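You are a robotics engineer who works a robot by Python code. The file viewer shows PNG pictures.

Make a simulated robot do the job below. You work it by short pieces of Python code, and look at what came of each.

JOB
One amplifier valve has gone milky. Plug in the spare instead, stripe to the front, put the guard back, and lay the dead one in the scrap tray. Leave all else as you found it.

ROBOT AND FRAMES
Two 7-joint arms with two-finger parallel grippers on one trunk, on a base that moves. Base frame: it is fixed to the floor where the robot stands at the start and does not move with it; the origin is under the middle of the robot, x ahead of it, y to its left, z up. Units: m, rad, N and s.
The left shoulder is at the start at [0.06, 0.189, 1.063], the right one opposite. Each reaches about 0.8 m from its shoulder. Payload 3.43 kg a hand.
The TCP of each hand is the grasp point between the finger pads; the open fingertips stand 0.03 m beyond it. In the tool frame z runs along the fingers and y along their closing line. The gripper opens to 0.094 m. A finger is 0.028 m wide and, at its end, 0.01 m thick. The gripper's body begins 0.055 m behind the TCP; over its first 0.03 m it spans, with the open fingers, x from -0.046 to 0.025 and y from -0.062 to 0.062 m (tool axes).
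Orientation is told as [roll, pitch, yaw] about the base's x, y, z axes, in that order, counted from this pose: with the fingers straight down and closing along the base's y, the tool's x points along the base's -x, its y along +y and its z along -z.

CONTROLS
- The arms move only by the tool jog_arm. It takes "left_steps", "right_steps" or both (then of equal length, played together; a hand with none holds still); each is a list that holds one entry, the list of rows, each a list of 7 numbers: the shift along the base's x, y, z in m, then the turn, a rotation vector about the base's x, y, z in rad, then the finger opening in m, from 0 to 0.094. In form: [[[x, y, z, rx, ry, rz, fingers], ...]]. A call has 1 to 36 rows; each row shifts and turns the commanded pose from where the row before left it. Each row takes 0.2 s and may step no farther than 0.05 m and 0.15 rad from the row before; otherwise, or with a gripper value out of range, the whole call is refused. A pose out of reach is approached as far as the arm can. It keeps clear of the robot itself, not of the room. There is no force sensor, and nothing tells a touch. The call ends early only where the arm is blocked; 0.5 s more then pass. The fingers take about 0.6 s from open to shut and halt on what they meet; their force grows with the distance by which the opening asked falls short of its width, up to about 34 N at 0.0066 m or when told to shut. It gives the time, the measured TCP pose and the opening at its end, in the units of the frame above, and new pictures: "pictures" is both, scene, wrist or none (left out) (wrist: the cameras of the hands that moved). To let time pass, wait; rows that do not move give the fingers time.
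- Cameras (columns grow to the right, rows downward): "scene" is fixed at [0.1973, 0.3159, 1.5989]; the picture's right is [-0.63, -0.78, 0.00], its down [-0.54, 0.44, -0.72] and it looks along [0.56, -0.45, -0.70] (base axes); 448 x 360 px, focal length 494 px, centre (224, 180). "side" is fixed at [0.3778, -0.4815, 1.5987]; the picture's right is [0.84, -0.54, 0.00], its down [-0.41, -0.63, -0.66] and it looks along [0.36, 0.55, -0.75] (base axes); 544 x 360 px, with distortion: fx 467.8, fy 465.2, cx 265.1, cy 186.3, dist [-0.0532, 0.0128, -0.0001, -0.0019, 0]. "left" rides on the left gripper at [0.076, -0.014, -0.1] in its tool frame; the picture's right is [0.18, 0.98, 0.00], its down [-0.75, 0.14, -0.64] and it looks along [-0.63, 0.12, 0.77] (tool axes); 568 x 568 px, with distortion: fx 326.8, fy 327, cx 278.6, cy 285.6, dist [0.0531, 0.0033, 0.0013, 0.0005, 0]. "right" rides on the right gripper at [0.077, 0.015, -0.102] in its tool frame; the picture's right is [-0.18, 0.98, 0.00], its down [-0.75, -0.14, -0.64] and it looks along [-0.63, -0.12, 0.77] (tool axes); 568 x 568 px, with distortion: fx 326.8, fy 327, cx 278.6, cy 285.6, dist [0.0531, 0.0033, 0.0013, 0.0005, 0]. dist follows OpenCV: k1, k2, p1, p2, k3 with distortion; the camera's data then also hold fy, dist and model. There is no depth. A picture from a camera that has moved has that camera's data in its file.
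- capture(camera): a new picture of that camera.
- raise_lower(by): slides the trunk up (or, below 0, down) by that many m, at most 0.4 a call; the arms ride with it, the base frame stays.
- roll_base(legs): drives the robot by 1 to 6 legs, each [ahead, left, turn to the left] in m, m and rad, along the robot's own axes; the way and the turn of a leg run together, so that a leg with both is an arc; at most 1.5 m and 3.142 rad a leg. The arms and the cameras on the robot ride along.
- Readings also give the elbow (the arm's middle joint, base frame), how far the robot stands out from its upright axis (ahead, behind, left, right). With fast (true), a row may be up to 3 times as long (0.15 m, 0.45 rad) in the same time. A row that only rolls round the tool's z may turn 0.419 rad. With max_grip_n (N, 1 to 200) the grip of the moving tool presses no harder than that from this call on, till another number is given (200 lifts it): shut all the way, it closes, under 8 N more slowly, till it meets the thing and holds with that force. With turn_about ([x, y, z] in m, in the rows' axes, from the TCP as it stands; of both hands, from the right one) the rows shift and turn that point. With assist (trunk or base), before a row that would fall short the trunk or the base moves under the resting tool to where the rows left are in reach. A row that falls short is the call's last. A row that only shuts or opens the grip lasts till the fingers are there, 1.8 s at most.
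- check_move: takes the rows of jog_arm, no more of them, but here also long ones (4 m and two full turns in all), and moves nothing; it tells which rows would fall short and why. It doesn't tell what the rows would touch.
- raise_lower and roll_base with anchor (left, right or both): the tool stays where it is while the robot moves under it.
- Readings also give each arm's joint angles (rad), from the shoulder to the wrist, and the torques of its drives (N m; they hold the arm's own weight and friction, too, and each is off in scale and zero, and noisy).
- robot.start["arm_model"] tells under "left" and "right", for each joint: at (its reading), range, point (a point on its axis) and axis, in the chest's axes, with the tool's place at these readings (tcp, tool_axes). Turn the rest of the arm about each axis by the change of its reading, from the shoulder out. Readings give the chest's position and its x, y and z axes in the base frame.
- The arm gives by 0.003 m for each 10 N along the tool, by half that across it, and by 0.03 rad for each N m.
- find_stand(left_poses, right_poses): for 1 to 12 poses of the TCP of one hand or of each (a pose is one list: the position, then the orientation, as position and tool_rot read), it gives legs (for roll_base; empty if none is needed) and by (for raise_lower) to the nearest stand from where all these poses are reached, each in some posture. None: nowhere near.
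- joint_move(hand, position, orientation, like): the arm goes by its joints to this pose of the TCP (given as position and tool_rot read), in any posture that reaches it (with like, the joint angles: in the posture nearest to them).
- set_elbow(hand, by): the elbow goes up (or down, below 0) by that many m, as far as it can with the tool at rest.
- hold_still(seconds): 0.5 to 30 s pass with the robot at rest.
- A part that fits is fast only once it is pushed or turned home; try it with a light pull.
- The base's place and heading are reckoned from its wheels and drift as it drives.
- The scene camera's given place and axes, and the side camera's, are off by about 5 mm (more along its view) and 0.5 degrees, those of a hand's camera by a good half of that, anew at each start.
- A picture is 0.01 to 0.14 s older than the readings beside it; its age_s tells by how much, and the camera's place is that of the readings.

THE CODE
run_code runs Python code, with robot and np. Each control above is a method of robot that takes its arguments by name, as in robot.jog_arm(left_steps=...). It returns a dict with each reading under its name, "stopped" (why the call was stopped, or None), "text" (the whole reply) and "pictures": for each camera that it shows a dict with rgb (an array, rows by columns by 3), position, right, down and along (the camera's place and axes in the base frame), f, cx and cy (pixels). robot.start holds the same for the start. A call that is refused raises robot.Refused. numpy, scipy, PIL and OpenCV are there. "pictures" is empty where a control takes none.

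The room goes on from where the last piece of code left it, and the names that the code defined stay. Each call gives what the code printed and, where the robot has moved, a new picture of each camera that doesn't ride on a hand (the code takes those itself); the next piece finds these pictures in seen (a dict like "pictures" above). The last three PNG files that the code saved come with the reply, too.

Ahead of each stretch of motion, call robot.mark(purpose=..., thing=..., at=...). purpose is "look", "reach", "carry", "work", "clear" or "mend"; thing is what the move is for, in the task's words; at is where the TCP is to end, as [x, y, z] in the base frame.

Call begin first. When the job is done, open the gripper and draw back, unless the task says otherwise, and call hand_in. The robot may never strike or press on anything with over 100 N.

Request:
begin()

```text
The code runs in /workdir/runs/start0.
time: 0.0
left_position: [0.3944, 0.122, 1.0321]
left_tool_rot: [0.001, -0.001, 0.0]
left_width: 0.0942
left_joint angles: [-0.166, 0.07, 0.159, 1.974, 0.009, 0.922, 0.161]
left_joint torques: [0.9, -8.79, -7.05, -4.01, 0.08, 0.01, -0.2]
left_elbow: [0.1429, 0.1755, 1.3658]
right_position: [0.3249, -0.1324, 1.0259]
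right_tool_rot: [0.004, -0.002, 0.0]
right_width: 0.0939
right_joint angles: [-0.276, -0.15, 0.237, 2.168, -0.016, 0.874, 0.284]
right_joint torques: [-0.2, -4.89, -6.1, -4.81, 0.04, 0.07, 0.03]
right_elbow: [0.0835, -0.1813, 1.3749]
trunk travel left (down, up): [-0.635, 0.355]
robot x, y, heading: [0.0006, 0.0014, -0.002]
stands out: [0.44, 0.238, 0.253, 0.282]
chest position: [0.0168, -0.0116, 1.069]
chest axes: [[0.9999, 0.0002, -0.015], [-0.0001, 0.9999, 0.0116], [0.015, -0.0116, 0.9998]]
at 0 s; pictures: scene, side
```

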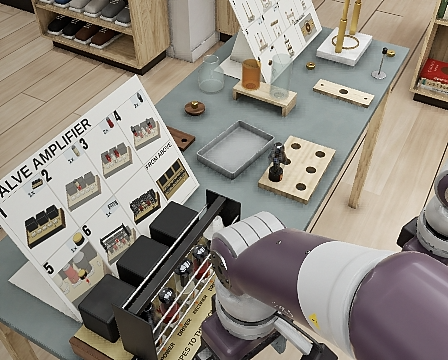

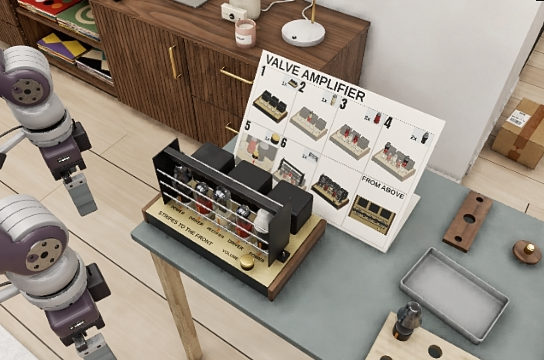

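```python
from PIL import Image
import cv2, json
print(robot.start.keys())
P = {}
for c in ['scene','side','left','right']:
    r = robot.capture(camera=c)
    p = r['pictures'][c]; P[c]=p
    print(c, {k:v for k,v in p.items() if k!='rgb'})
def up(p, name, s=3, box=None):
    im = Image.fromarray(np.asarray(p['rgb']).astype(np.uint8))
    if box: im = im.crop(box)
    im = im.resize((int(im.width*s), int(im.height*s)), Image.LANCZOS); im.save(name)
up(P['scene'],'scene.png'); up(P['side'],'side.png')
Image.fromarray(np.hstack([P['left']['rgb'],P['right']['rgb']])).save('w.png')
print(robot.start['arm_model'])
```

```text
dict_keys(['stopped', 'text', 'time', 'left_position', 'left_tool_rot', 'left_width', 'left_joint angles', 'left_joint torques', 'left_elbow', 'right_position', 'right_tool_rot', 'right_width', 'right_joint angles', 'right_joint torques', 'right_elbow', 'trunk travel left (down, up)', 'robot x, y, heading', 'stands out', 'chest position', 'chest axes', 'pictures', 'arm_model'])
scene {'position': array([0.1973, 0.3159, 1.5989]), 'right': array([-0.6314, -0.7755,  0.    ]), 'down': array([-0.5414,  0.4408, -0.7159]), 'along': array([ 0.5552, -0.452 , -0.6982]), 'f': 494.5, 'cx': 224.0, 'cy': 180.0, 'age_s': 0.079}
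side {'position': array([ 0.3778, -0.4815,  1.5987]), 'right': array([ 0.8388, -0.5444,  0.    ]), 'down': array([-0.4102, -0.6321, -0.6574]), 'along': array([ 0.3579,  0.5515, -0.7535]), 'f': 467.8, 'cx': 265.1, 'cy': 186.3, 'fy': 465.2, 'dist': array([-0.0532,  0.0128, -0.0001, -0.0019,  0.    ]), 'model': 'radial', 'age_s': 0.082}
left {'position': array([0.317 , 0.1069, 1.1327]), 'right': array([-0.1844,  0.9829,  0.0017]), 'down': array([0.7536, 0.1402, 0.6422]), 'along': array([ 0.631 ,  0.1198, -0.7665]), 'f': 326.8, 'cx': 278.6, 'cy': 285.6, 'fy': 327.0, 'dist': array([0.0531, 0.0033, 0.0013, 0.0005, 0.    ]), 'model': 'radial', 'age_s': 0.033}
right {'position': array([ 0.2472, -0.1189,  1.1253]), 'right': array([0.1824, 0.9832, 0.0061]), 'down': array([ 0.7524, -0.1436,  0.6429]), 'along': array([ 0.633 , -0.1127, -0.7659]), 'f': 326.8, 'cx': 278.6, 'cy': 285.6, 'fy': 327.0, 'dist': array([0.0531, 0.0033, 0.0013, 0.0005, 0.    ]), 'model': 'radial', 'age_s': 0.028}
{'left': {'at': [-0.16581, 0.06946, 0.15813, 1.97449, 0.00925, 0.92188, 0.1604], 'range': [[-2.25147, 2.25147], [-0.31416, 2.70526], [-0.45379, 1.65806], [0.03491, 2.56563], [-2.86234, 2.86234], [-2.00713, 0.95993], [-3.00197, 3.00197]], 'point': [[0.0456, 0.1999, -0.1069], [0.0441, 0.2011, -0.0069], [0.0526, 0.2011, 0.1516], [0.119, 0.1914, 0.2996], [0.2085, 0.1762, 0.278], [0.3565, 0.1504, 0.172], [0.3587, 0.1489, 0.102]], 'axis': [[-0.015, 0.0116, 0.9998], [0.1652, 0.9862, -0.009], [0.1652, 0.9862, -0.009], [0.1652, 0.9862, -0.009], [-0.8049, 0.1401, 0.5766], [0.1599, 0.987, -0.0166], [-0.0312, 0.0219, 0.9993]], 'slides': [False, False, False, False, False, False, False], 'tcp': [0.3629, 0.1459, -0.0329], 'tool_axes': [[-0.9995, -0.0003, -0.0312], [0.0004, 0.9998, -0.0219], [0.0312, -0.0219, -0.9993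]]}, 'right': {'at': [-0.27559, -0.15097, 0.23667, 2.167, -0.01484, 0.87493, 0.28484], 'range': [[-2.25147, 2.25147], [-0.31416, 2.70526], [-0.45379, 1.65806], [0.03491, 2.56563], [-2.86234, 2.86234], [-2.00713, 0.95993], [-3.00197, 3.00197]], 'point': [[0.0456, -0.1777, -0.1025], [0.0441, -0.1765, -0.0025], [0.0187, -0.1812, 0.1541], [0.0627, -0.1663, 0.3098], [0.1488, -0.1424, 0.2832], [0.288, -0.1049, 0.1689], [0.2902, -0.1062, 0.099]], 'axis': [[0.015, -0.0116, -0.9998], [-0.2719, 0.9622, -0.0153], [-0.2719, 0.9622, -0.0153], [-0.2719, 0.9622, -0.0153], [0.7565, 0.2039, -0.6214], [-0.2807, 0.9594, -0.0269], [0.0317, -0.0188, -0.9993]], 'slides': [False, False, False, False, False, False, False], 'tcp': [0.2945, -0.1087, -0.0359], 'tool_axes': [[-0.9995, -0.0004, -0.0317], [0.0002, 0.9998, -0.0188], [0.0317, -0.0188, -0.9993]]}}
at 0 s; pictures: scene.png, side.png, w.png
```

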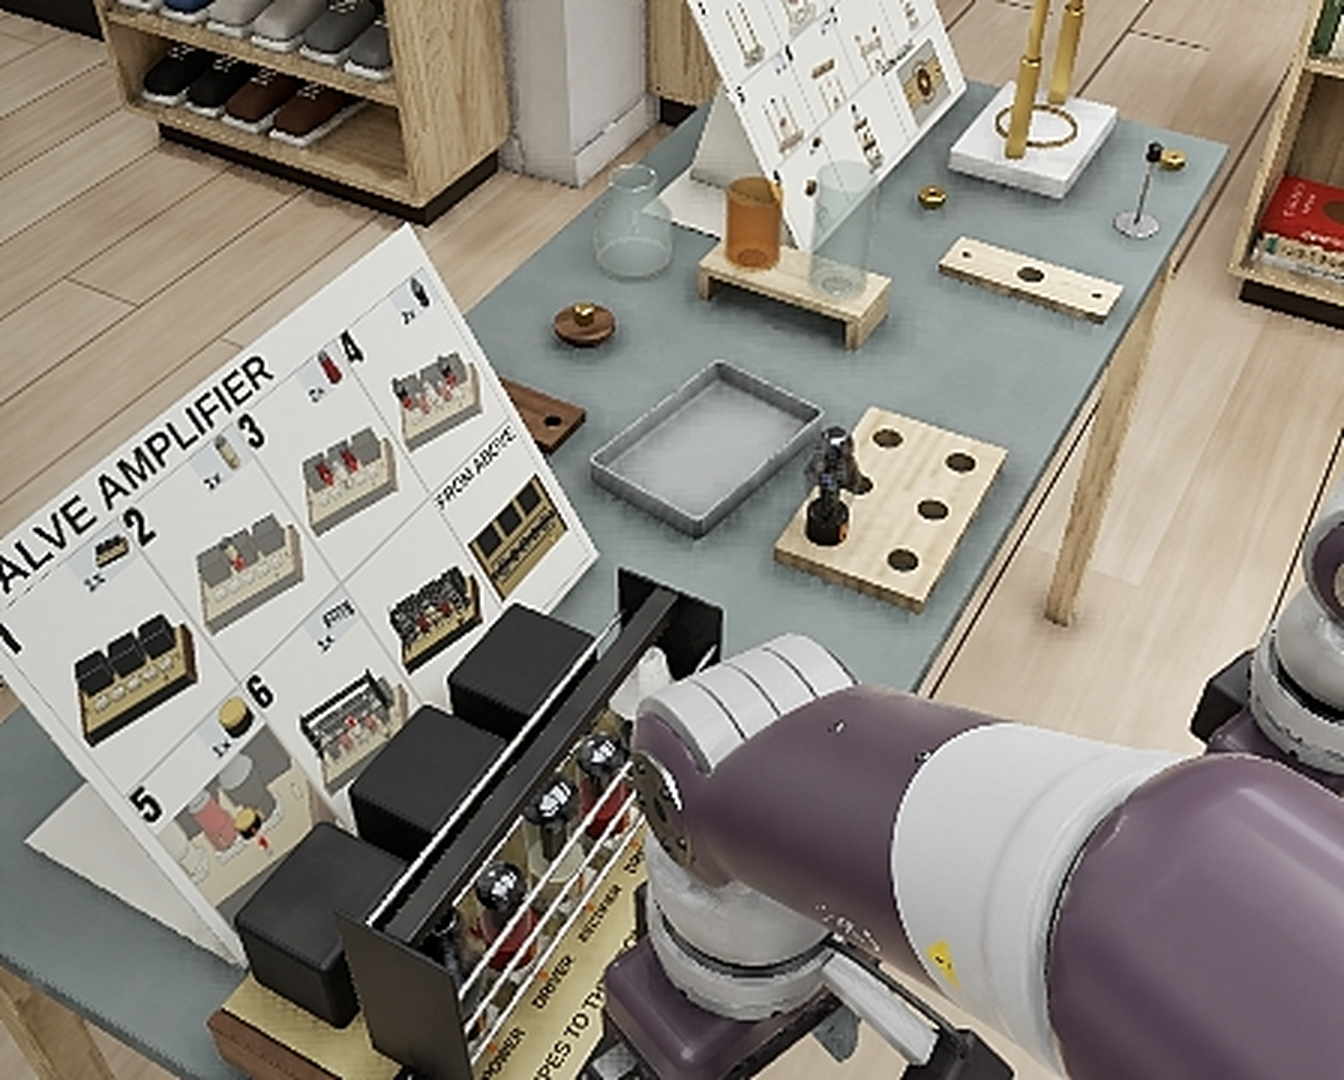

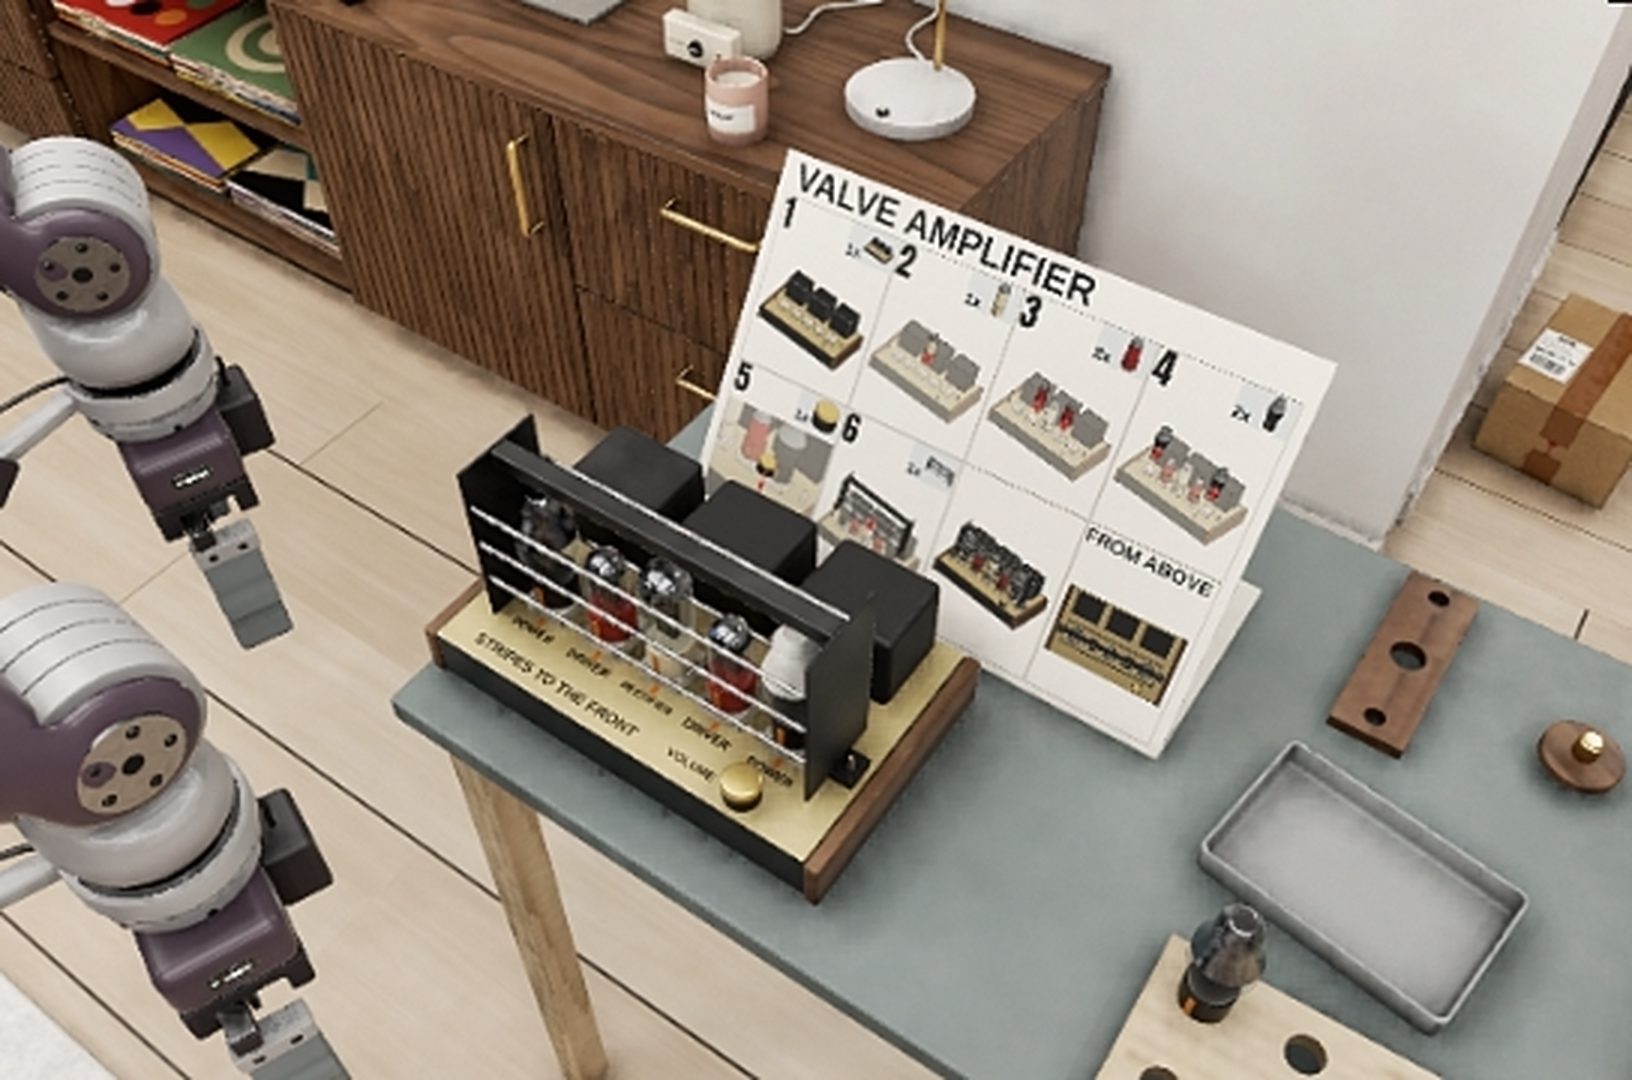

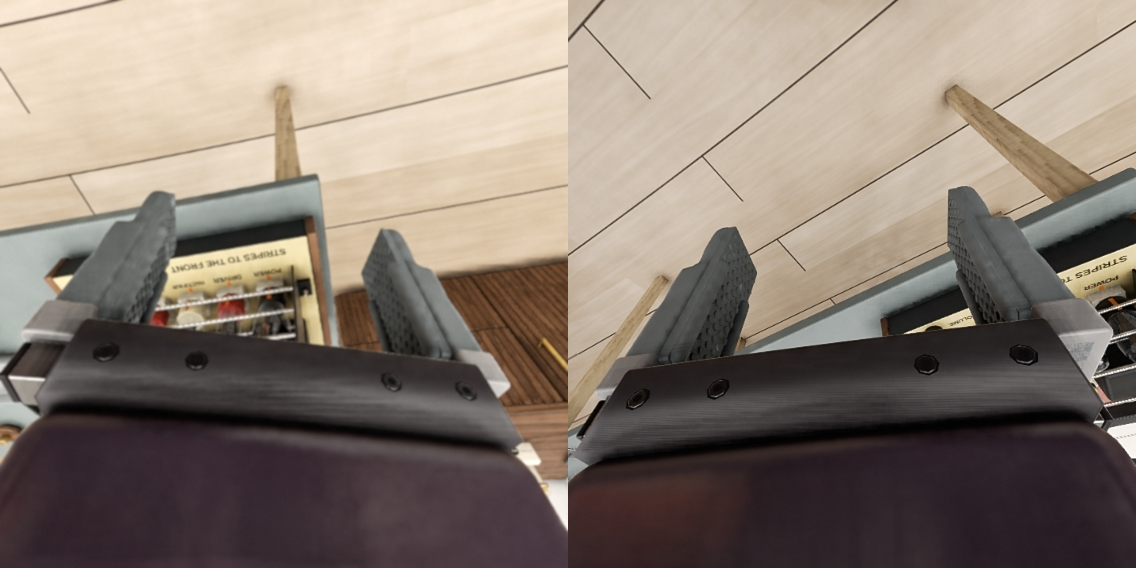

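```python
from PIL import ImageDraw
def zoom(p, box, s, name=None, grid=10):
    im = Image.fromarray(np.asarray(p['rgb']).astype(np.uint8)).crop(box)
    im = im.resize((int(im.width*s), int(im.height*s)), Image.BICUBIC)
    d = ImageDraw.Draw(im)
    if grid:
        for x in range((box[0]//grid+1)*grid, box[2], grid):
            X=(x-box[0]+0.5)*s; d.line([(X,0),(X,8)],fill=(255,0,0)); d.text((X+2,8),str(x),fill=(255,0,0))
        for y in range((box[1]//grid+1)*grid, box[3], grid):
            Y=(y-box[1]+0.5)*s; d.line([(0,Y),(8,Y)],fill=(255,0,0)); d.text((10,Y-4),str(y),fill=(255,0,0))
    if name: im.save(name)
    return im
zoom(P['side'],(130,120,340,310),6,'a.png')
zoom(P['scene'],(60,170,260,360),6,'b.png')
zoom(P['left'],(130,160,350,350),5,'c.png')
```

```text
at 0 s; pictures: a.png, b.png, c.png
```

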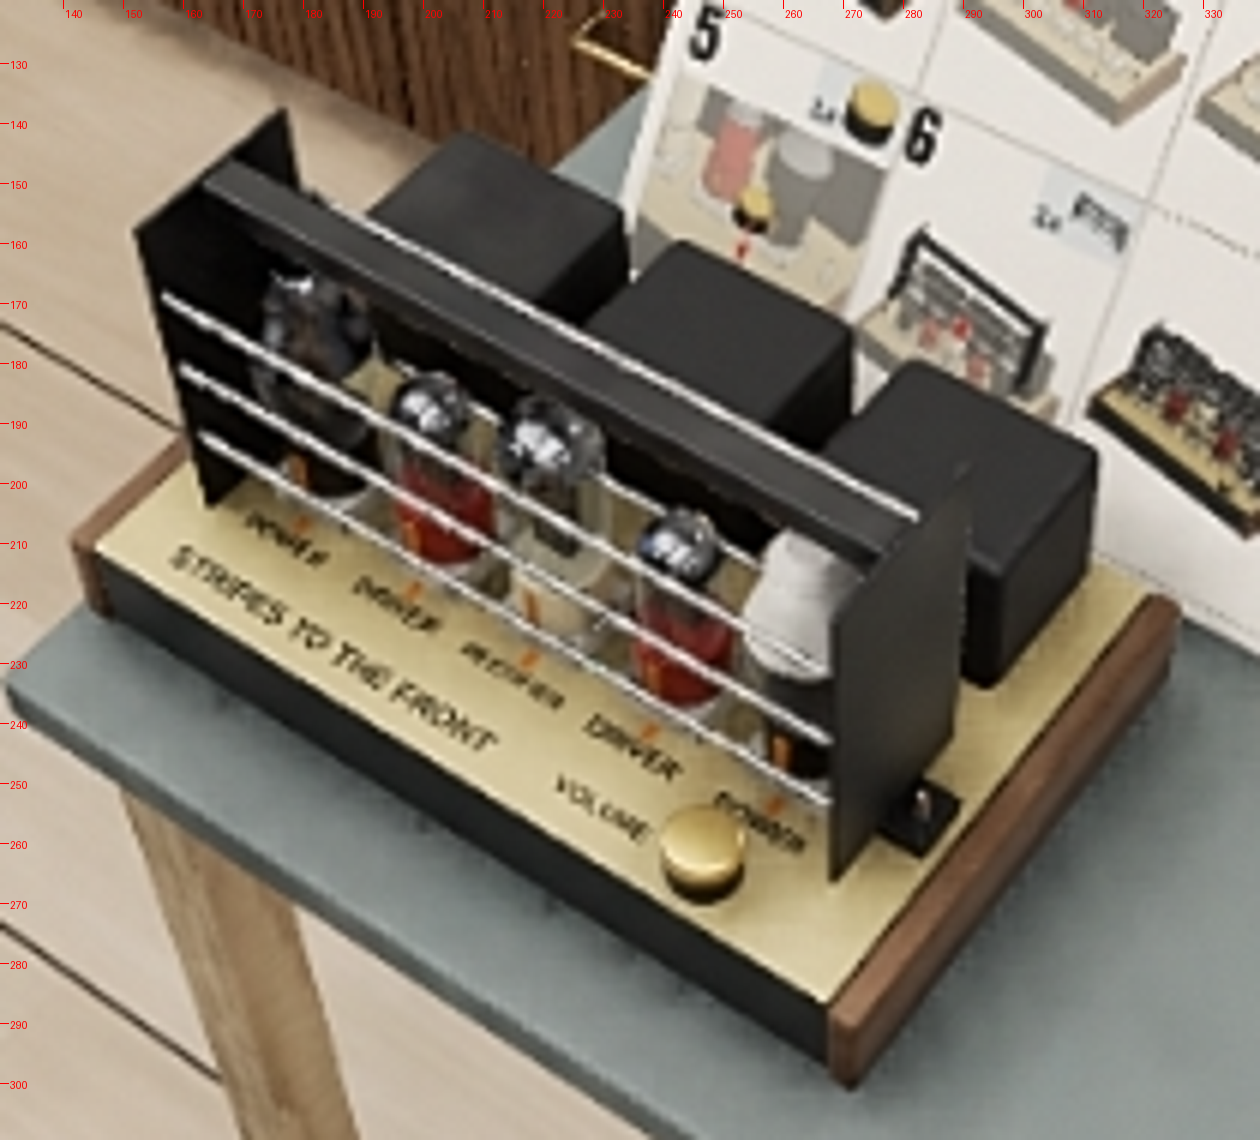

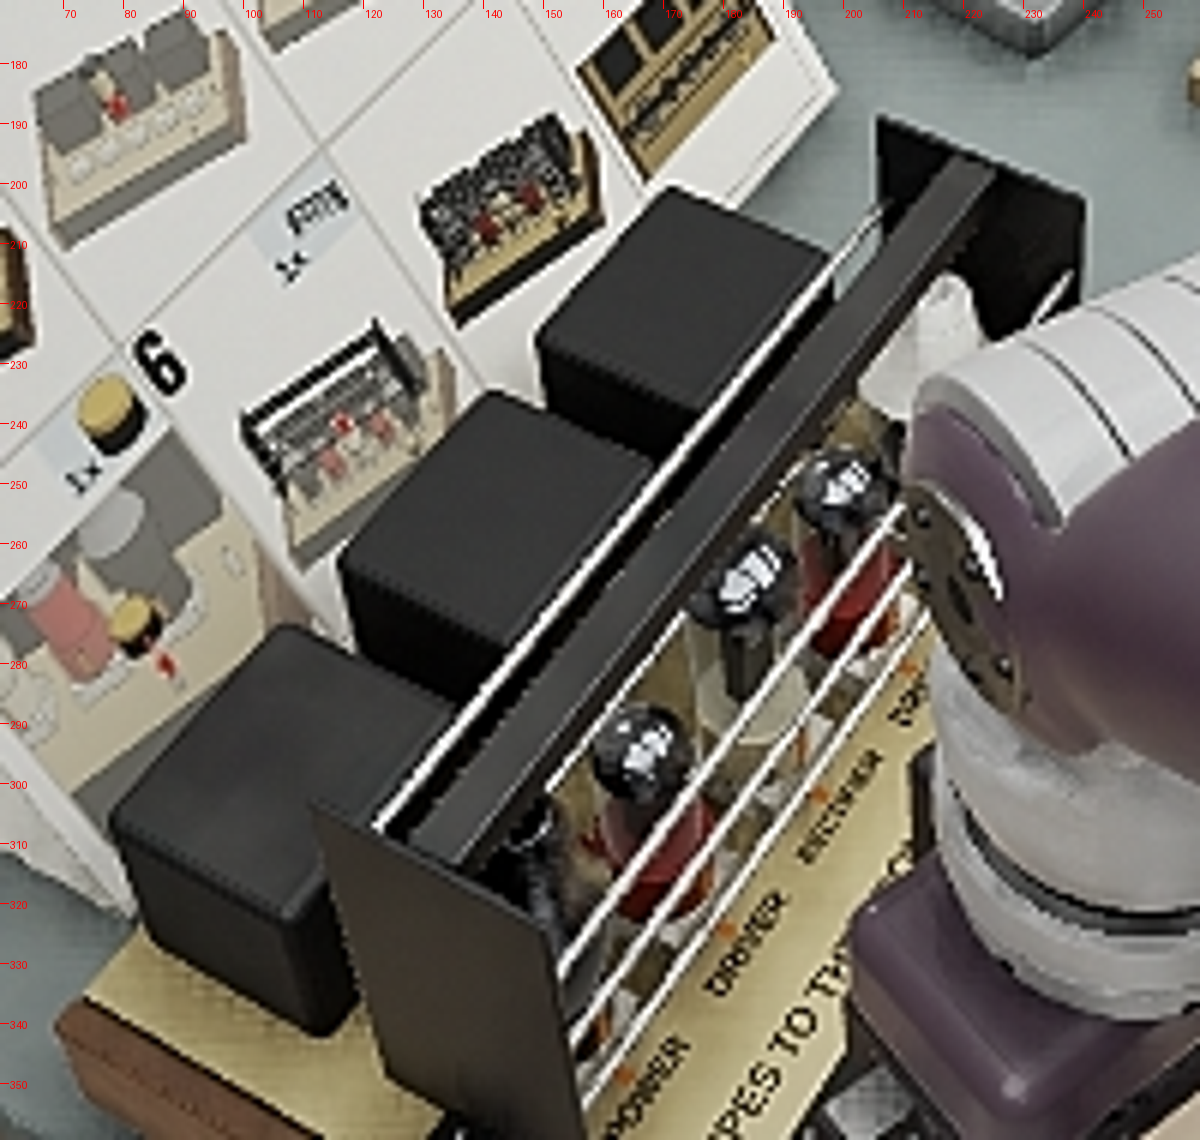

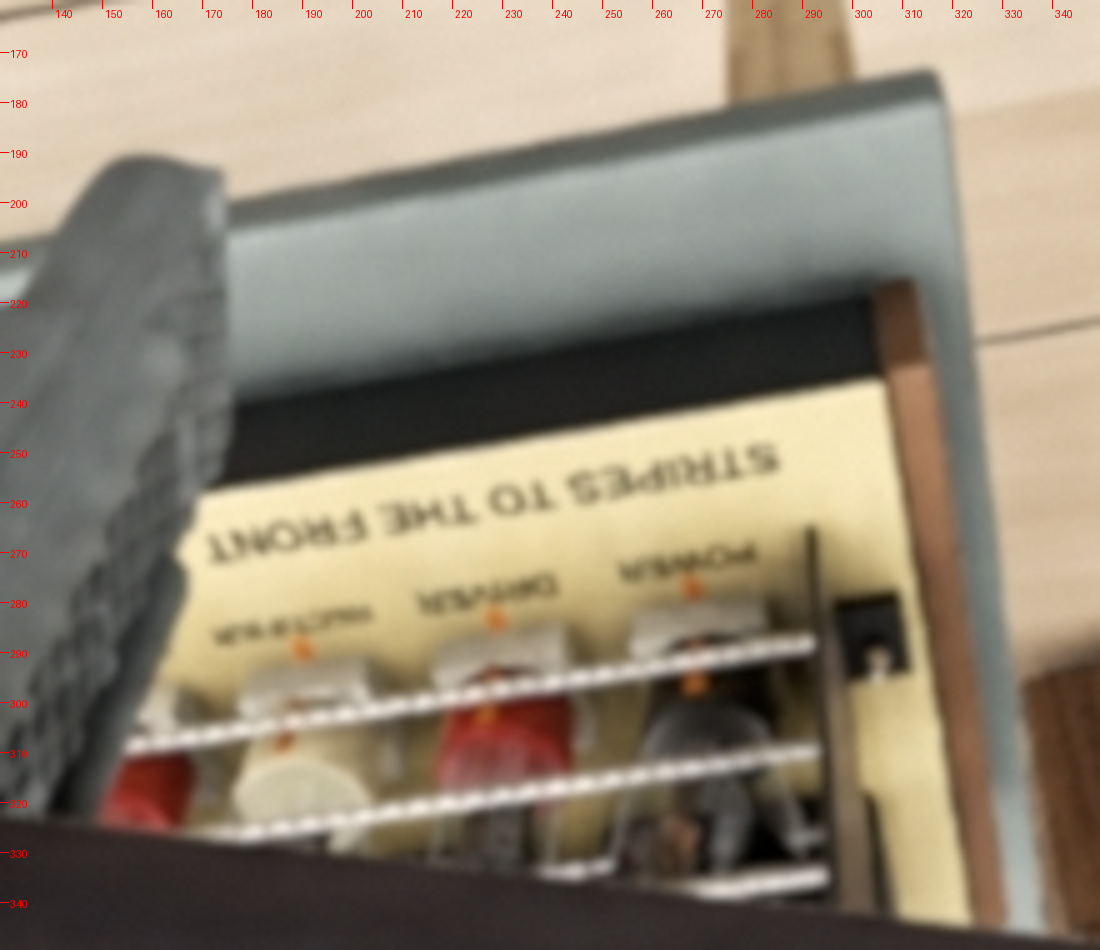

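```python
def K(p): return np.array([[p['f'],0,p['cx']],[0,p.get('fy',p['f']),p['cy']],[0,0,1.]])
def D(p): return np.array(p.get('dist',np.zeros(5)),float)
def Rm(p): return np.array([p['right'],p['down'],p['along']],float)
def ray(p,uv):
    n = cv2.undistortPoints(np.array([[uv]],float),K(p),D(p))[0,0]
    d = Rm(p).T@np.array([n[0],n[1],1.]); return np.array(p['position'],float), d/np.linalg.norm(d)
def proj(p,X):
    X=np.atleast_2d(np.array(X,float)); c=(X-p['position'])@Rm(p).T
    return cv2.projectPoints(c,np.zeros(3),np.zeros(3),K(p),D(p))[0][:,0]
def onz(p,uv,z):
    o,d=ray(p,uv); return o+d*(z-o[2])/d[2]
def tri(*obs):
    A=np.zeros((3,3));b=np.zeros(3)
    for p,uv in obs:
        o,d=ray(p,uv); M=np.eye(3)-np.outer(d,d); A+=M;b+=M@o
    X=np.linalg.solve(A,b)
    return X.round(4), [ (proj(p,X)[0]-uv).round(1).tolist() for p,uv in obs]
np.set_printoptions(precision=4,suppress=True)
def A(x,y): return (130+x/6-0.5,120+y/6-0.5)
def B(x,y): return (60+x/6-0.5,170+y/6-0.5)
def C(x,y): return (130+x/5-0.5,160+y/5-0.5)
sd,sc,lf=P['side'],P['scene'],P['left']
pts={'L plate top front':[(sd,A(136,232)),(sc,B(545,925))],
'L plate top back':[(sd,A(285,108)),(sc,B(310,800))],
'R plate top front':[(sd,A(833,612)),(sc,B(1087,198))],
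'R plate top back':[(sd,A(968,465)),(sc,B(878,116))],
'bar L front':[(sd,A(205,182)),(sc,B(460,865))],
'bar L back':[(sd,A(235,158)),(sc,B(412,838))],
'bar R front':[(sd,A(878,560)),(sc,B(995,172))],
'mark1':[(sd,A(302,525)),(sc,B(625,1078)),(lf,C(693,588))],
'mark2':[(sd,A(413,591)),(sc,B(727,931)),(lf,C(496,620))],
'mark3':[(sd,A(530,660)),(sc,B(820,795)),(lf,C(303,651))],
'mark4':[(sd,A(650,731)),(sc,B(908,668))],
'L plate bottom front':[(sd,A(208,508)),(lf,C(812,528))],
'top FL':[(sd,A(93,548)),(lf,C(884,380))],
'milky top':[(sd,A(795,540)),(sc,B(945,285))],
'trafo3 top back R':[(sd,A(1098,450)),(sc,B(670,185))],
}
for k,v in pts.items(): print(k,*tri(*v))
zoom(P['side'],(350,230,544,360),6,'a.png')
zoom(P['scene'],(185,105,345,215),8,'b.png')
```

```text
L plate top front [0.5421 0.1682 0.9579] [[0.9, -1.2], [1.4, 1.4]]
L plate top back [0.6075 0.1946 0.9582] [[0.7, -1.0], [1.1, 1.2]]
R plate top front [ 0.6422 -0.0843  0.9605] [[0.0, -0.1], [0.0, 0.0]]
R plate top back [ 0.708  -0.0584  0.9583] [[0.4, -0.6], [0.5, 0.6]]
bar L front [0.5693 0.1757 0.9587] [[0.6, -0.8], [0.9, 0.9]]
bar L back [0.5826 0.1808 0.9588] [[0.7, -0.9], [1.0, 1.0]]
bar R front [ 0.6675 -0.072   0.9566] [[0.8, -1.1], [0.9, 1.0]]
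mark1 [0.567  0.1427 0.8149] [[0.8, -0.7], [1.4, 0.3], [1.2, -0.1]]
mark2 [0.5861 0.0947 0.8151] [[0.6, -0.7], [1.0, 0.4], [0.6, -0.2]]
mark3 [0.6058 0.0468 0.8144] [[0.5, -0.7], [0.7, 0.4], [0.2, -0.3]]
mark4 [ 0.6247 -0.0014  0.8146] [[0.4, -0.5], [0.5, 0.5]]
L plate bottom front [0.5397 0.1649 0.8193] [[0.1, -0.5], [-0.3, -0.9]]
top FL [0.4983 0.1724 0.817 ] [[0.2, -0.6], [-0.4, -1.1]]
milky top [ 0.6565 -0.0422  0.9392] [[0.1, -0.2], [0.1, 0.1]]
trafo3 top back R [ 0.7853 -0.0284  0.8849] [[0.2, -0.4], [0.3, 0.3]]
at 0 s; pictures: a.png, b.png
```

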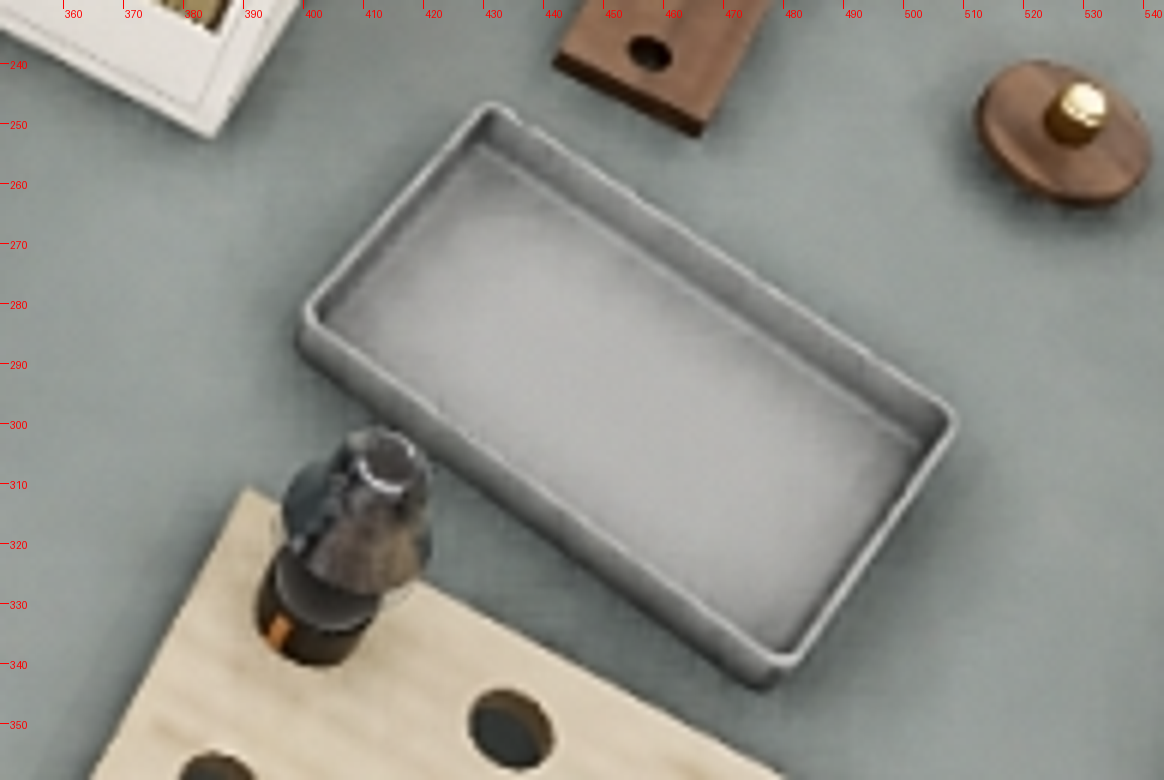

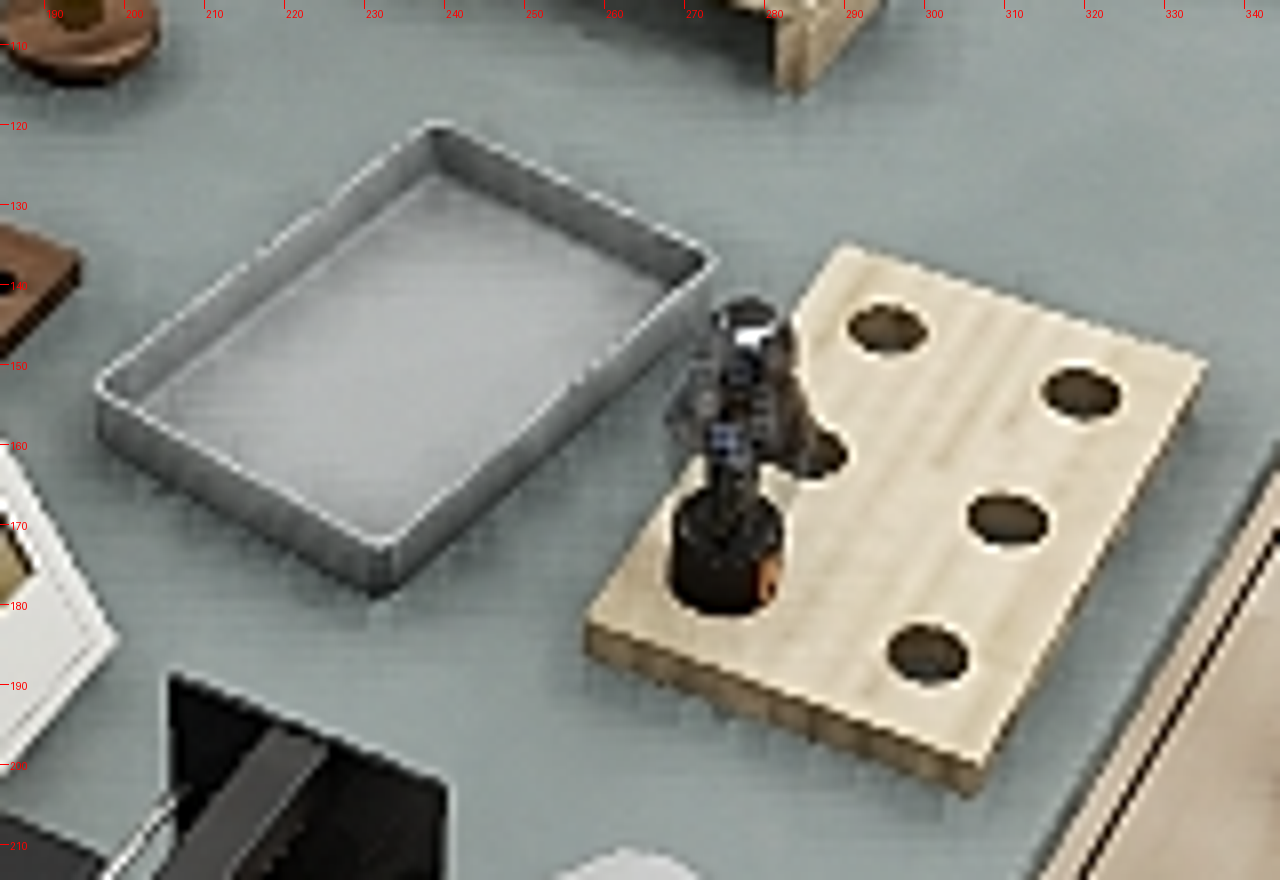

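```python
def A2(x,y): return (350+x/6-0.5,230+y/6-0.5)
def B2(x,y): return (185+x/8-0.5,105+y/8-0.5)
pts={'tray BL':[(sd,A2(490,104)),(sc,B2(97,385))],
'tray FL':[(sd,A2(305,315)),(sc,B2(383,546))],
'tray FR':[(sd,A2(785,665)),(sc,B2(716,260))],
'tray BR':[(sd,A2(956,420)),(sc,B2(438,123))],
'block BL':[(sd,A2(246,487)),(sc,B2(585,617))],
'hole B mid':[(sd,A2(511,729)),(sc,B2(808,453))],
'spare top':[(sd,A2(386,458)),(sc,B2(750,315))],
'spare stripe':[(sd,A2(281,632)),(sc,B2(769,580))],
'card corner':[(sd,A2(212,138)),(sc,B2(120,640))],
}
for k,v in pts.items(): print(k,*tri(*v))
for n,uv in dict(FL=(928,654),Fm=(1008,518),FR=(1081,392),BR=(887,327),Bm=(808,453),cFL=(980,765),cFR=(1208,362),cBR=(845,243),cBL=(585,617)).items(): print(n,onz(sc,B2(*uv),0.797))
print('table corner',tri((sd,A(6,685)),(lf,C(945,100))))
print('amp FR bottom',onz(sd,A(850,1088),0.78),'mark5',onz(sd,A(775,805),0.815), 'pin',onz(sd,A(922,820),0.82), 'knob', onz(sd,A(702,840),0.835))
print(onz(lf,C(880,670),0.82))
```

```text
tray BL [ 0.9611 -0.2178  0.7882] [[-0.1, 0.1], [-0.1, -0.1]]
tray FL [ 0.851  -0.2422  0.7851] [[0.0, -0.0], [0.0, 0.0]]
tray FR [ 0.8882 -0.4126  0.7847] [[-0.4, 0.5], [-0.3, -0.3]]
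tray BR [ 0.9987 -0.3885  0.7864] [[-0.4, 0.5], [-0.3, -0.3]]
block BL [ 0.7968 -0.275   0.7763] [[-0.0, 0.0], [-0.0, -0.0]]
hole B mid [ 0.8093 -0.3787  0.7748] [[-0.3, 0.4], [-0.3, -0.2]]
spare top [ 0.7818 -0.3167  0.8813] [[-0.2, 0.2], [-0.2, -0.2]]
spare stripe [ 0.7665 -0.3196  0.7877] [[-0.2, 0.3], [-0.2, -0.2]]
card corner [ 0.8829 -0.167   0.768 ] [[0.0, -0.1], [0.0, 0.0]]
FL [ 0.7083 -0.3263  0.797 ]
Fm [ 0.7336 -0.3857  0.797 ]
FR [ 0.7589 -0.4444  0.797 ]
BR [ 0.8184 -0.4201  0.797 ]
Bm [ 0.7918 -0.3598  0.797 ]
cFL [ 0.6683 -0.3062  0.797 ]
cFR [ 0.7438 -0.4853  0.797 ]
cBR [ 0.8564 -0.4392  0.797 ]
cBL [ 0.7816 -0.2602  0.797 ]
table corner (array([0.4556, 0.1805, 0.7573]), [[0.6, -1.0], [-0.4, -2.1]])
amp FR bottom [ 0.617  -0.1345  0.78  ] mark5 [ 0.6427 -0.05    0.815 ] pin [ 0.6781 -0.0838  0.82  ] knob [ 0.6094 -0.0595  0.835 ]
[0.581  0.1919 0.82  ]
at 0 s; pictures: none, as the robot has not moved
```

```python
from scipy.spatial.transform import Rotation as Ro
from scipy.optimize import least_squares
AM=robot.start['arm_model']; R0=np.diag([-1.,1,-1])
def rot2R(r): return Ro.from_euler('xyz',r).as_matrix()@R0
def R2rot(R): return Ro.from_matrix(R@R0.T).as_euler('xyz')
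def rv(v): return Ro.from_rotvec(np.array(v,float)).as_matrix()
def fk(h,q,allp=False):
    m=AM[h]; R=np.eye(3); t=np.zeros(3); ps=[]
    for i in range(7):
        a=np.array(m['axis'][i]);a=a/np.linalg.norm(a); p=np.array(m['point'][i]); ps.append(R@p+t)
        Ri=rv(a*(q[i]-m['at'][i])); t=t+R@(p-Ri@p); R=R@Ri
    out=(R@np.array(m['tcp'])+t, R@np.array(m['tool_axes']).T)
    return out+(np.array(ps),) if allp else out
s=robot.start; cp0=np.array(s['chest position']); cR0=np.array(s['chest axes']).T
for h in ['left','right']:
    p,R=fk(h,s[h+'_joint angles']); print(cp0+cR0@p, R2rot(cR0@R), s[h+'_position'])
def ik(h,p,R,stand,q0=None,dz=0):
    Rb=rv([0,0,stand[2]]); cp=np.array([stand[0],stand[1],dz])+Rb@cp0; cR=Rb@cR0
    pl=cR.T@(np.array(p)-cp); Rl=cR.T@R
    rg=np.array(AM[h]['range']); q0=np.array(AM[h]['at']) if q0 is None else np.clip(q0,rg[:,0]+1e-3,rg[:,1]-1e-3)
    def f(q):
        a,b=fk(h,q); return np.r_[(a-pl)*100,Ro.from_matrix(b@Rl.T).as_rotvec()*30,(q-q0)*0.03, 0.5*np.maximum(0,0.15-np.minimum(q-rg[:,0],rg[:,1]-q))]
    r=least_squares(f,q0,bounds=(rg[:,0],rg[:,1])); return r.x, np.linalg.norm(r.fun[:6])
th=np.radians(21.4); U=np.array([np.cos(th),np.sin(th),0]); V=np.array([-np.sin(th),np.cos(th),0]); Z=np.array([0,0,1.])
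def W(u,v,z): return u*U+v*V+z*Z
def uvz(p): p=np.array(p); return np.array([p@U,p@V,p[2]])
def Rt(yaw,tiltU=0,tiltV=0): return rv(U*np.radians(tiltU))@rv(V*np.radians(tiltV))@rv(Z*(th+np.radians(yaw)))@R0
print('tool z for tiltU 45',uvz(Rt(90,45)[:,2]),'x',uvz(Rt(90,45)[:,0]))
poses=[('left','guard+90',W(.602,-.1785,.965),Rt(90)),('left','guard-90',W(.602,-.1785,.965),Rt(-90)),('left','guard up',W(.602,-.1785,1.10),Rt(-90)),('left','guard park',W(.56,0.05,1.10),Rt(-90)),
('right','milky',W(.604,-.281,.895),Rt(90,45)),('right','milky up',W(.604,-.281,.96),Rt(90,45)),('right','lay',W(.746,-.62,.79),Rt(81,-45)),('right','spare',W(.611,-.58,.86),Rt(80)),('right','ins',W(.604,-.281,.91),Rt(90)),('right','ins up',W(.604,-.281,.98),Rt(90))]
for su,sv,dz in [(0.12,-0.33,0),(0.17,-0.33,0),(0.17,-0.33,0.1),(0.2,-0.36,0.05),(0.2,-0.36,0.15)]:
    st=np.r_[W(su,sv,0)[:2],th]; print('stand',su,sv,dz)
    for h,n,p,R in poses:
        q,e=ik(h,p,R,st,dz=dz); print('  ',n,q.round(2),round(e,2))
```

```text
[0.3791 0.1347 1.032 ] [-0.0099 -0.0152  0.0004] [0.3944, 0.122, 1.0321]
[ 0.3105 -0.12    1.0269] [-0.0084 -0.0156  0.0023] [0.3249, -0.1324, 1.0259]
tool z for tiltU 45 [ 0.      0.7071 -0.7071] x [-0.     -0.7071 -0.7071]
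stand 0.12 -0.33 0
   guard+90 [-0.09  0.6  -0.12  1.79 -0.    0.87  1.66] 0.0
   guard-90 [-0.09  0.6  -0.12  1.79 -0.    0.87 -1.48] 0.0
   guard up [-0.09  0.39 -0.21  1.86 -0.    0.96 -1.48] 5.61
   guard park [ 0.47  0.39 -0.21  1.85 -0.    0.96 -2.04] 5.64
   milky [-0.21  0.66  0.36  1.51  1.19  0.84 -2.3 ] 0.0
   milky up [-0.21  0.69  0.01  1.73  1.1   0.89 -2.17] 0.0
   lay [-0.05  1.43 -0.22  1.17 -0.96  0.96 -0.74] 3.68
   spare [ 0.14  0.65  0.27  1.57  0.    0.65 -1.54] 0.0
   ins [-0.51  0.87 -0.13  1.52  0.    0.88 -1.06] 0.0
   ins up [-0.51  0.77 -0.22  1.59  0.    0.96 -1.06] 1.56
stand 0.17 -0.33 0
   guard+90 [-0.1   0.31  0.21  1.83 -0.    0.79  1.67] 0.0
   guard-90 [-0.1   0.31  0.21  1.83 -0.    0.79 -1.47] 0.0
   guard up [-0.1   0.27 -0.21  2.01 -0.    0.96 -1.47] 4.57
   guard park [ 0.52  0.29 -0.21  1.99 -0.    0.96 -2.09] 4.7
   milky [-0.24  0.29  0.88  1.38  1.22  0.82 -2.31] 0.0
   milky up [-0.24  0.38  0.39  1.73  1.17  0.84 -2.24] 0.0
   lay [-0.07  1.35 -0.22  1.36 -1.    0.96 -0.62] 1.51
   spare [ 0.16  0.5   0.37  1.75  0.    0.53 -1.56] 0.0
   ins [-0.57  0.59  0.22  1.55  0.    0.79 -1.01] 0.0
   ins up [-0.57  0.65 -0.17  1.7   0.    0.95 -1.  ] 0.0
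stand 0.17 -0.33 0.1
   guard+90 [-0.1   0.47  0.34  1.82 -0.    0.51  1.67] 0.0
   guard-90 [-0.1   0.47  0.34  1.82 -0.    0.51 -1.47] 0.0
   guard up [-0.1   0.42 -0.13  1.98 -0.    0.88 -1.47] 0.0
   guard park [ 0.52  0.44 -0.14  1.95 -0.    0.89 -2.09] 0.0
   milky [-0.24  0.9   0.26  1.73 -1.59 -0.76  0.36] 0.0
   milky up [-0.24  0.74  0.21  1.83 -1.7  -0.77  0.52] 0.0
   lay [-0.07  1.65 -0.22  1.09 -1.01  0.96 -0.6 ] 1.2
   spare [ 0.16  0.73  0.44  1.64  0.    0.32 -1.56] 0.0
   ins [-0.57  0.77  0.29  1.5   0.    0.57 -1.01] 0.0
   ins up [-0.57  0.63  0.24  1.55  0.    0.72 -1.01] 0.0
stand 0.2 -0.36 0.05
   guard+90 [-0.02  0.29  0.32  1.95 -0.    0.58  1.59] 0.0
   guard-90 [-0.02  0.29  0.32  1.95 -0.    0.58 -1.55] 0.0
   guard up [-0.02  0.29 -0.21  2.09 -0.    0.96 -1.55] 0.81
   guard park [ 0.63  0.37 -0.21  1.99 -0.    0.96 -2.21] 1.46
   milky [-0.34  0.72  0.27  1.87 -1.52 -0.73  0.4 ] 0.0
   milky up [-0.34  0.04  1.18  1.24  1.2   0.8  -2.17] 0.0
   lay [-0.14  1.45 -0.22  1.38 -1.01  0.96 -0.49] 0.6
   spare [ 0.09  0.51  0.48  1.81  0.    0.33 -1.49] 0.0
   ins [-0.66  0.65  0.27  1.57  0.    0.65 -0.91] 0.0
   ins up [-0.66  0.56  0.15  1.61  0.    0.81 -0.91] 0.0
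stand 0.2 -0.36 0.15
   guard+90 [-0.02  0.5   0.46  1.88 -0.    0.31  1.59] 0.0
   guard-90 [-0.02  0.5   0.46  1.88 -0.    0.31 -1.55] 0.0
   guard up [-0.02  0.23  0.27  1.95 -0.    0.69 -1.55] 0.0
   guard park [ 0.63  0.32  0.23  1.84 -0.    0.74 -2.21] 0.0
   milky [-0.34  0.99  0.35  1.67 -1.36 -0.75  0.18] 0.0
   milky up [-0.34  0.81  0.31  1.81 -1.45 -0.74  0.3 ] 0.0
   lay [-0.14  1.76 -0.22  1.06 -1.01  0.96 -0.49] 0.76
   spare [ 0.09  0.8   0.54  1.65  0.    0.15 -1.49] 0.0
   ins [-0.66  0.87  0.33  1.47  0.    0.47 -0.91] 0.0
   ins up [-0.66  0.71  0.3   1.55  0.    0.59 -0.91] 0.0
at 0 s; pictures: none, as the robot has not moved
```

```python
def ik(h,p,R,stand,q0=None,dz=0):
    Rb=rv([0,0,stand[2]]); cp=np.array([stand[0],stand[1],dz])+Rb@cR0@cp0; cR=Rb@cR0@cR0
    pl=cR.T@(np.array(p)-cp); Rl=cR.T@R
    rg=np.array(AM[h]['range']); q0=np.array(AM[h]['at']) if q0 is None else np.clip(q0,rg[:,0]+1e-3,rg[:,1]-1e-3)
    def f(q):
        a,b=fk(h,q); return np.r_[(a-pl)*100,Ro.from_matrix(b@Rl.T).as_rotvec()*30,(q-q0)*0.03, 0.5*np.maximum(0,0.15-np.minimum(q-rg[:,0],rg[:,1]-q))]
    r=least_squares(f,q0,bounds=(rg[:,0],rg[:,1])); return r.x, np.linalg.norm(r.fun[:6])
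def chain(h,poses,st,dz,n=4):
    q=np.array(AM[h]['at']); out=[]; pp=None
    for name,p,R in poses:
        emax=0
        if pp is not None:
            w=Ro.from_matrix(R@pp[1].T).as_rotvec()
            for k in range(1,n): 
                q,e=ik(h,pp[0]+(p-pp[0])*k/n,rv(w*k/n)@pp[1],st,q,dz); emax=max(e,emax)
        q,e=ik(h,p,R,st,q,dz); pp=(p,R); out.append((name,q.round(2),round(max(e,emax),2)))
    return out
for al in [55]:
  for su,sv,hd,dz in [(0.2,-0.33,21.4,0.1),(0.2,-0.36,0,0.1),(0.2,-0.30,0,0.1),(0.18,-0.33,0,0.08),(0.22,-0.33,10,0.08)]:
    st=np.r_[W(su,sv,0)[:2],np.radians(hd)]; print('stand',su,sv,hd,dz,st)
    Rb=rv([0,0,st[2]])
    pr=[('start',np.array([st[0],st[1],dz])+Rb@np.array(s['right_position']),Rb@R0),('pre',W(.604,-.35,.96),Rt(90,al)),('milky',W(.604,-.293,.905),Rt(90,al)),('milky up',W(.604,-.293,.96),Rt(90,al)),('lay up',W(.746,-.6,.88),Rt(81,al-90)),('lay',W(.746,-.6,.80),Rt(81,al-90)),('sp pre',W(.611,-.65,.92),Rt(80,al)),('spare',W(.611,-.592,.855),Rt(80,al)),('ins up',W(.604,-.293,.96),Rt(90,al))]
    pl=[('start',np.array([st[0],st[1],dz])+Rb@np.array(s['left_position']),Rb@R0),('guard',W(.602,-.1785,.965),Rt(-90)),('guard up',W(.602,-.1785,1.10),Rt(-90)),('park',W(.56,0.0,1.10),Rt(-90))]
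    for o in chain('left',pl,st,dz)+chain('right',pr,st,dz): print('  ',*o)
```

```text
stand 0.2 -0.33 21.4 0.1 [ 0.3066 -0.2343  0.3735]
   start [-0.17  0.23 -0.16  2.14  0.01  0.92  0.16] 0.0
   guard [-0.08  0.53  0.06  2.19  0.03  0.35 -1.52] 0.0
   guard up [-0.07  0.27 -0.11  2.16  0.01  0.81 -1.51] 0.0
   park [ 0.5   0.27 -0.11  2.17  0.02  0.8  -2.09] 0.0
   start [-0.28  0.03 -0.11  2.35 -0.02  0.86  0.29] 0.0
   pre [-0.04  0.46  0.69  1.75  1.44  0.96 -2.86] 0.0
   milky [-0.2   0.47  1.03  1.38  1.59  0.92 -2.83] 0.0
   milky up [-0.21  0.38  0.85  1.61  1.56  0.92 -2.78] 0.0
   lay up [-0.1   1.07  0.12  1.39 -0.89  0.85 -0.61] 0.0
   lay [-0.1   1.35 -0.01  1.32 -0.95  0.8  -0.52] 0.0
   sp pre [ 0.68  1.1  -0.22  2.    0.83  0.96 -2.78] 6.05
   spare [ 0.59  1.29 -0.22  1.91  0.94  0.96 -2.85] 5.15
   ins up [-0.21  0.48  0.67  1.73  1.6   0.92 -2.84] 1.09
stand 0.2 -0.36 0 0.1 [ 0.3176 -0.2622  0.    ]
   start [-0.17  0.23 -0.16  2.14  0.01  0.92  0.16] 0.0
   guard [ 0.54  0.4   0.15  2.36  0.08  0.22 -1.82] 0.0
   guard up [ 0.55  0.11 -0.07  2.35  0.03  0.75 -1.76] 0.0
   park [ 1.16  0.25 -0.08  2.18  0.03  0.79 -2.38] 0.0
   start [-0.28  0.03 -0.11  2.35 -0.02  0.86  0.29] 0.0
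   pre [-0.51  0.79  0.31  1.63  1.41  0.95 -2.64] 0.0
   milky [-0.64  1.09  0.04  1.67  1.59  0.89 -2.73] 0.0
   milky up [-0.64  0.99 -0.05  1.79  1.53  0.89 -2.64] 0.0
   lay up [-0.52  1.38 -0.22  1.19 -0.76  0.96 -0.77] 2.4
   lay [-0.52  1.62 -0.22  0.97 -0.76  0.96 -0.76] 2.23
   sp pre [ 0.12  1.13 -0.22  1.85  0.95  0.96 -2.64] 6.73
   spare [ 0.02  1.32 -0.22  1.75  1.05  0.96 -2.69] 5.97
   ins up [-0.64  1.09 -0.24  1.89  1.53  0.89 -2.64] 2.37
stand 0.2 -0.3 0 0.1 [ 0.2957 -0.2063  0.    ]
   start [-0.17  0.23 -0.16  2.14  0.01  0.92  0.16] 0.0
   guard [ 0.32  0.4   0.15  2.38  0.07  0.21 -1.59] 0.0
   guard up [ 0.32  0.1  -0.07  2.36  0.02  0.75 -1.54] 0.0
   park [ 1.01  0.14 -0.07  2.32  0.03  0.76 -2.23] 0.0
   start [-0.28  0.03 -0.11  2.35 -0.02  0.86  0.29] 0.0
   pre [-0.37  1.03 -0.21  1.97  1.33  0.96 -2.73] 0.83
   milky [-0.5   1.2  -0.21  1.86  1.49  0.94 -2.8 ] 0.39
   milky up [-0.5   1.06 -0.22  1.94  1.43  0.94 -2.69] 0.0
   lay up [-0.42  1.4  -0.22  1.15 -0.78  0.96 -0.86] 1.27
   lay [-0.42  1.64 -0.22  0.92 -0.78  0.96 -0.85] 1.12
   sp pre [ 0.22  1.15 -0.22  1.79  0.87  0.96 -2.63] 8.85
   spare [ 0.13  1.32 -0.22  1.71  0.95  0.96 -2.68] 8.02
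   ins up [-0.5   1.06 -0.23  1.94  1.43  0.94 -2.69] 3.86
stand 0.18 -0.33 0 0.08 [ 0.288  -0.2416  0.    ]
   start [-0.17  0.23 -0.16  2.14  0.01  0.92  0.16] 0.0
   guard [ 0.43  0.39  0.08  2.33  0.05  0.33 -1.67] 0.0
   guard up [ 0.43  0.17 -0.18  2.31  0.02  0.84 -1.65] 0.0
   park [ 1.05  0.27 -0.22  2.23  0.02  0.86 -2.27] 0.0
   start [-0.28  0.03 -0.11  2.35 -0.02  0.86  0.29] 0.0
   pre [-0.44  1.01 -0.21  1.89  1.33  0.96 -2.6 ] 0.75
   milky [-0.56  1.18 -0.21  1.77  1.47  0.92 -2.66] 0.28
   milky up [-0.56  1.04 -0.22  1.83  1.4   0.94 -2.55] 0.0
   lay up [-0.46  1.37 -0.22  1.15 -0.76  0.96 -0.86] 3.01
   lay [-0.47  1.59 -0.22  0.94 -0.76  0.96 -0.84] 2.82
   sp pre [ 0.14  1.1  -0.22  1.8   0.92  0.96 -2.58] 8.73
   spare [ 0.05  1.27 -0.22  1.72  1.    0.96 -2.63] 7.92
   ins up [-0.56  1.05 -0.23  1.84  1.4   0.94 -2.55] 3.92
stand 0.22 -0.33 10 0.08 [ 0.3252 -0.227   0.1745]
   start [-0.17  0.23 -0.16  2.14  0.01  0.92  0.16] 0.0
   guard [ 0.17  0.36  0.09  2.38  0.05  0.29 -1.59] 0.0
   guard up [ 0.18  0.12 -0.17  2.35  0.02  0.83 -1.57] 0.0
   park [ 0.85  0.19 -0.21  2.32  0.03  0.84 -2.24] 0.0
   start [-0.28  0.03 -0.11  2.35 -0.02  0.86  0.29] 0.0
   pre [-0.26  0.59  0.4   1.86  1.44  0.95 -2.8 ] 0.0
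   milky [-0.42  0.62  0.68  1.58  1.61  0.91 -2.83] 0.0
   milky up [-0.42  0.53  0.53  1.74  1.55  0.91 -2.74] 0.0
   lay up [-0.32  1.19 -0.13  1.43 -0.82  0.92 -0.69] 0.0
   lay [-0.31  1.44 -0.21  1.33 -0.87  0.87 -0.62] 0.0
   sp pre [ 0.43  1.05 -0.22  2.    0.86  0.96 -2.73] 6.68
   spare [ 0.33  1.23 -0.22  1.92  0.97  0.96 -2.8 ] 5.77
   ins up [-0.42  0.97 -0.3   2.22  1.61  0.91 -2.84] 1.75
at 0 s; pictures: none, as the robot has not moved
```

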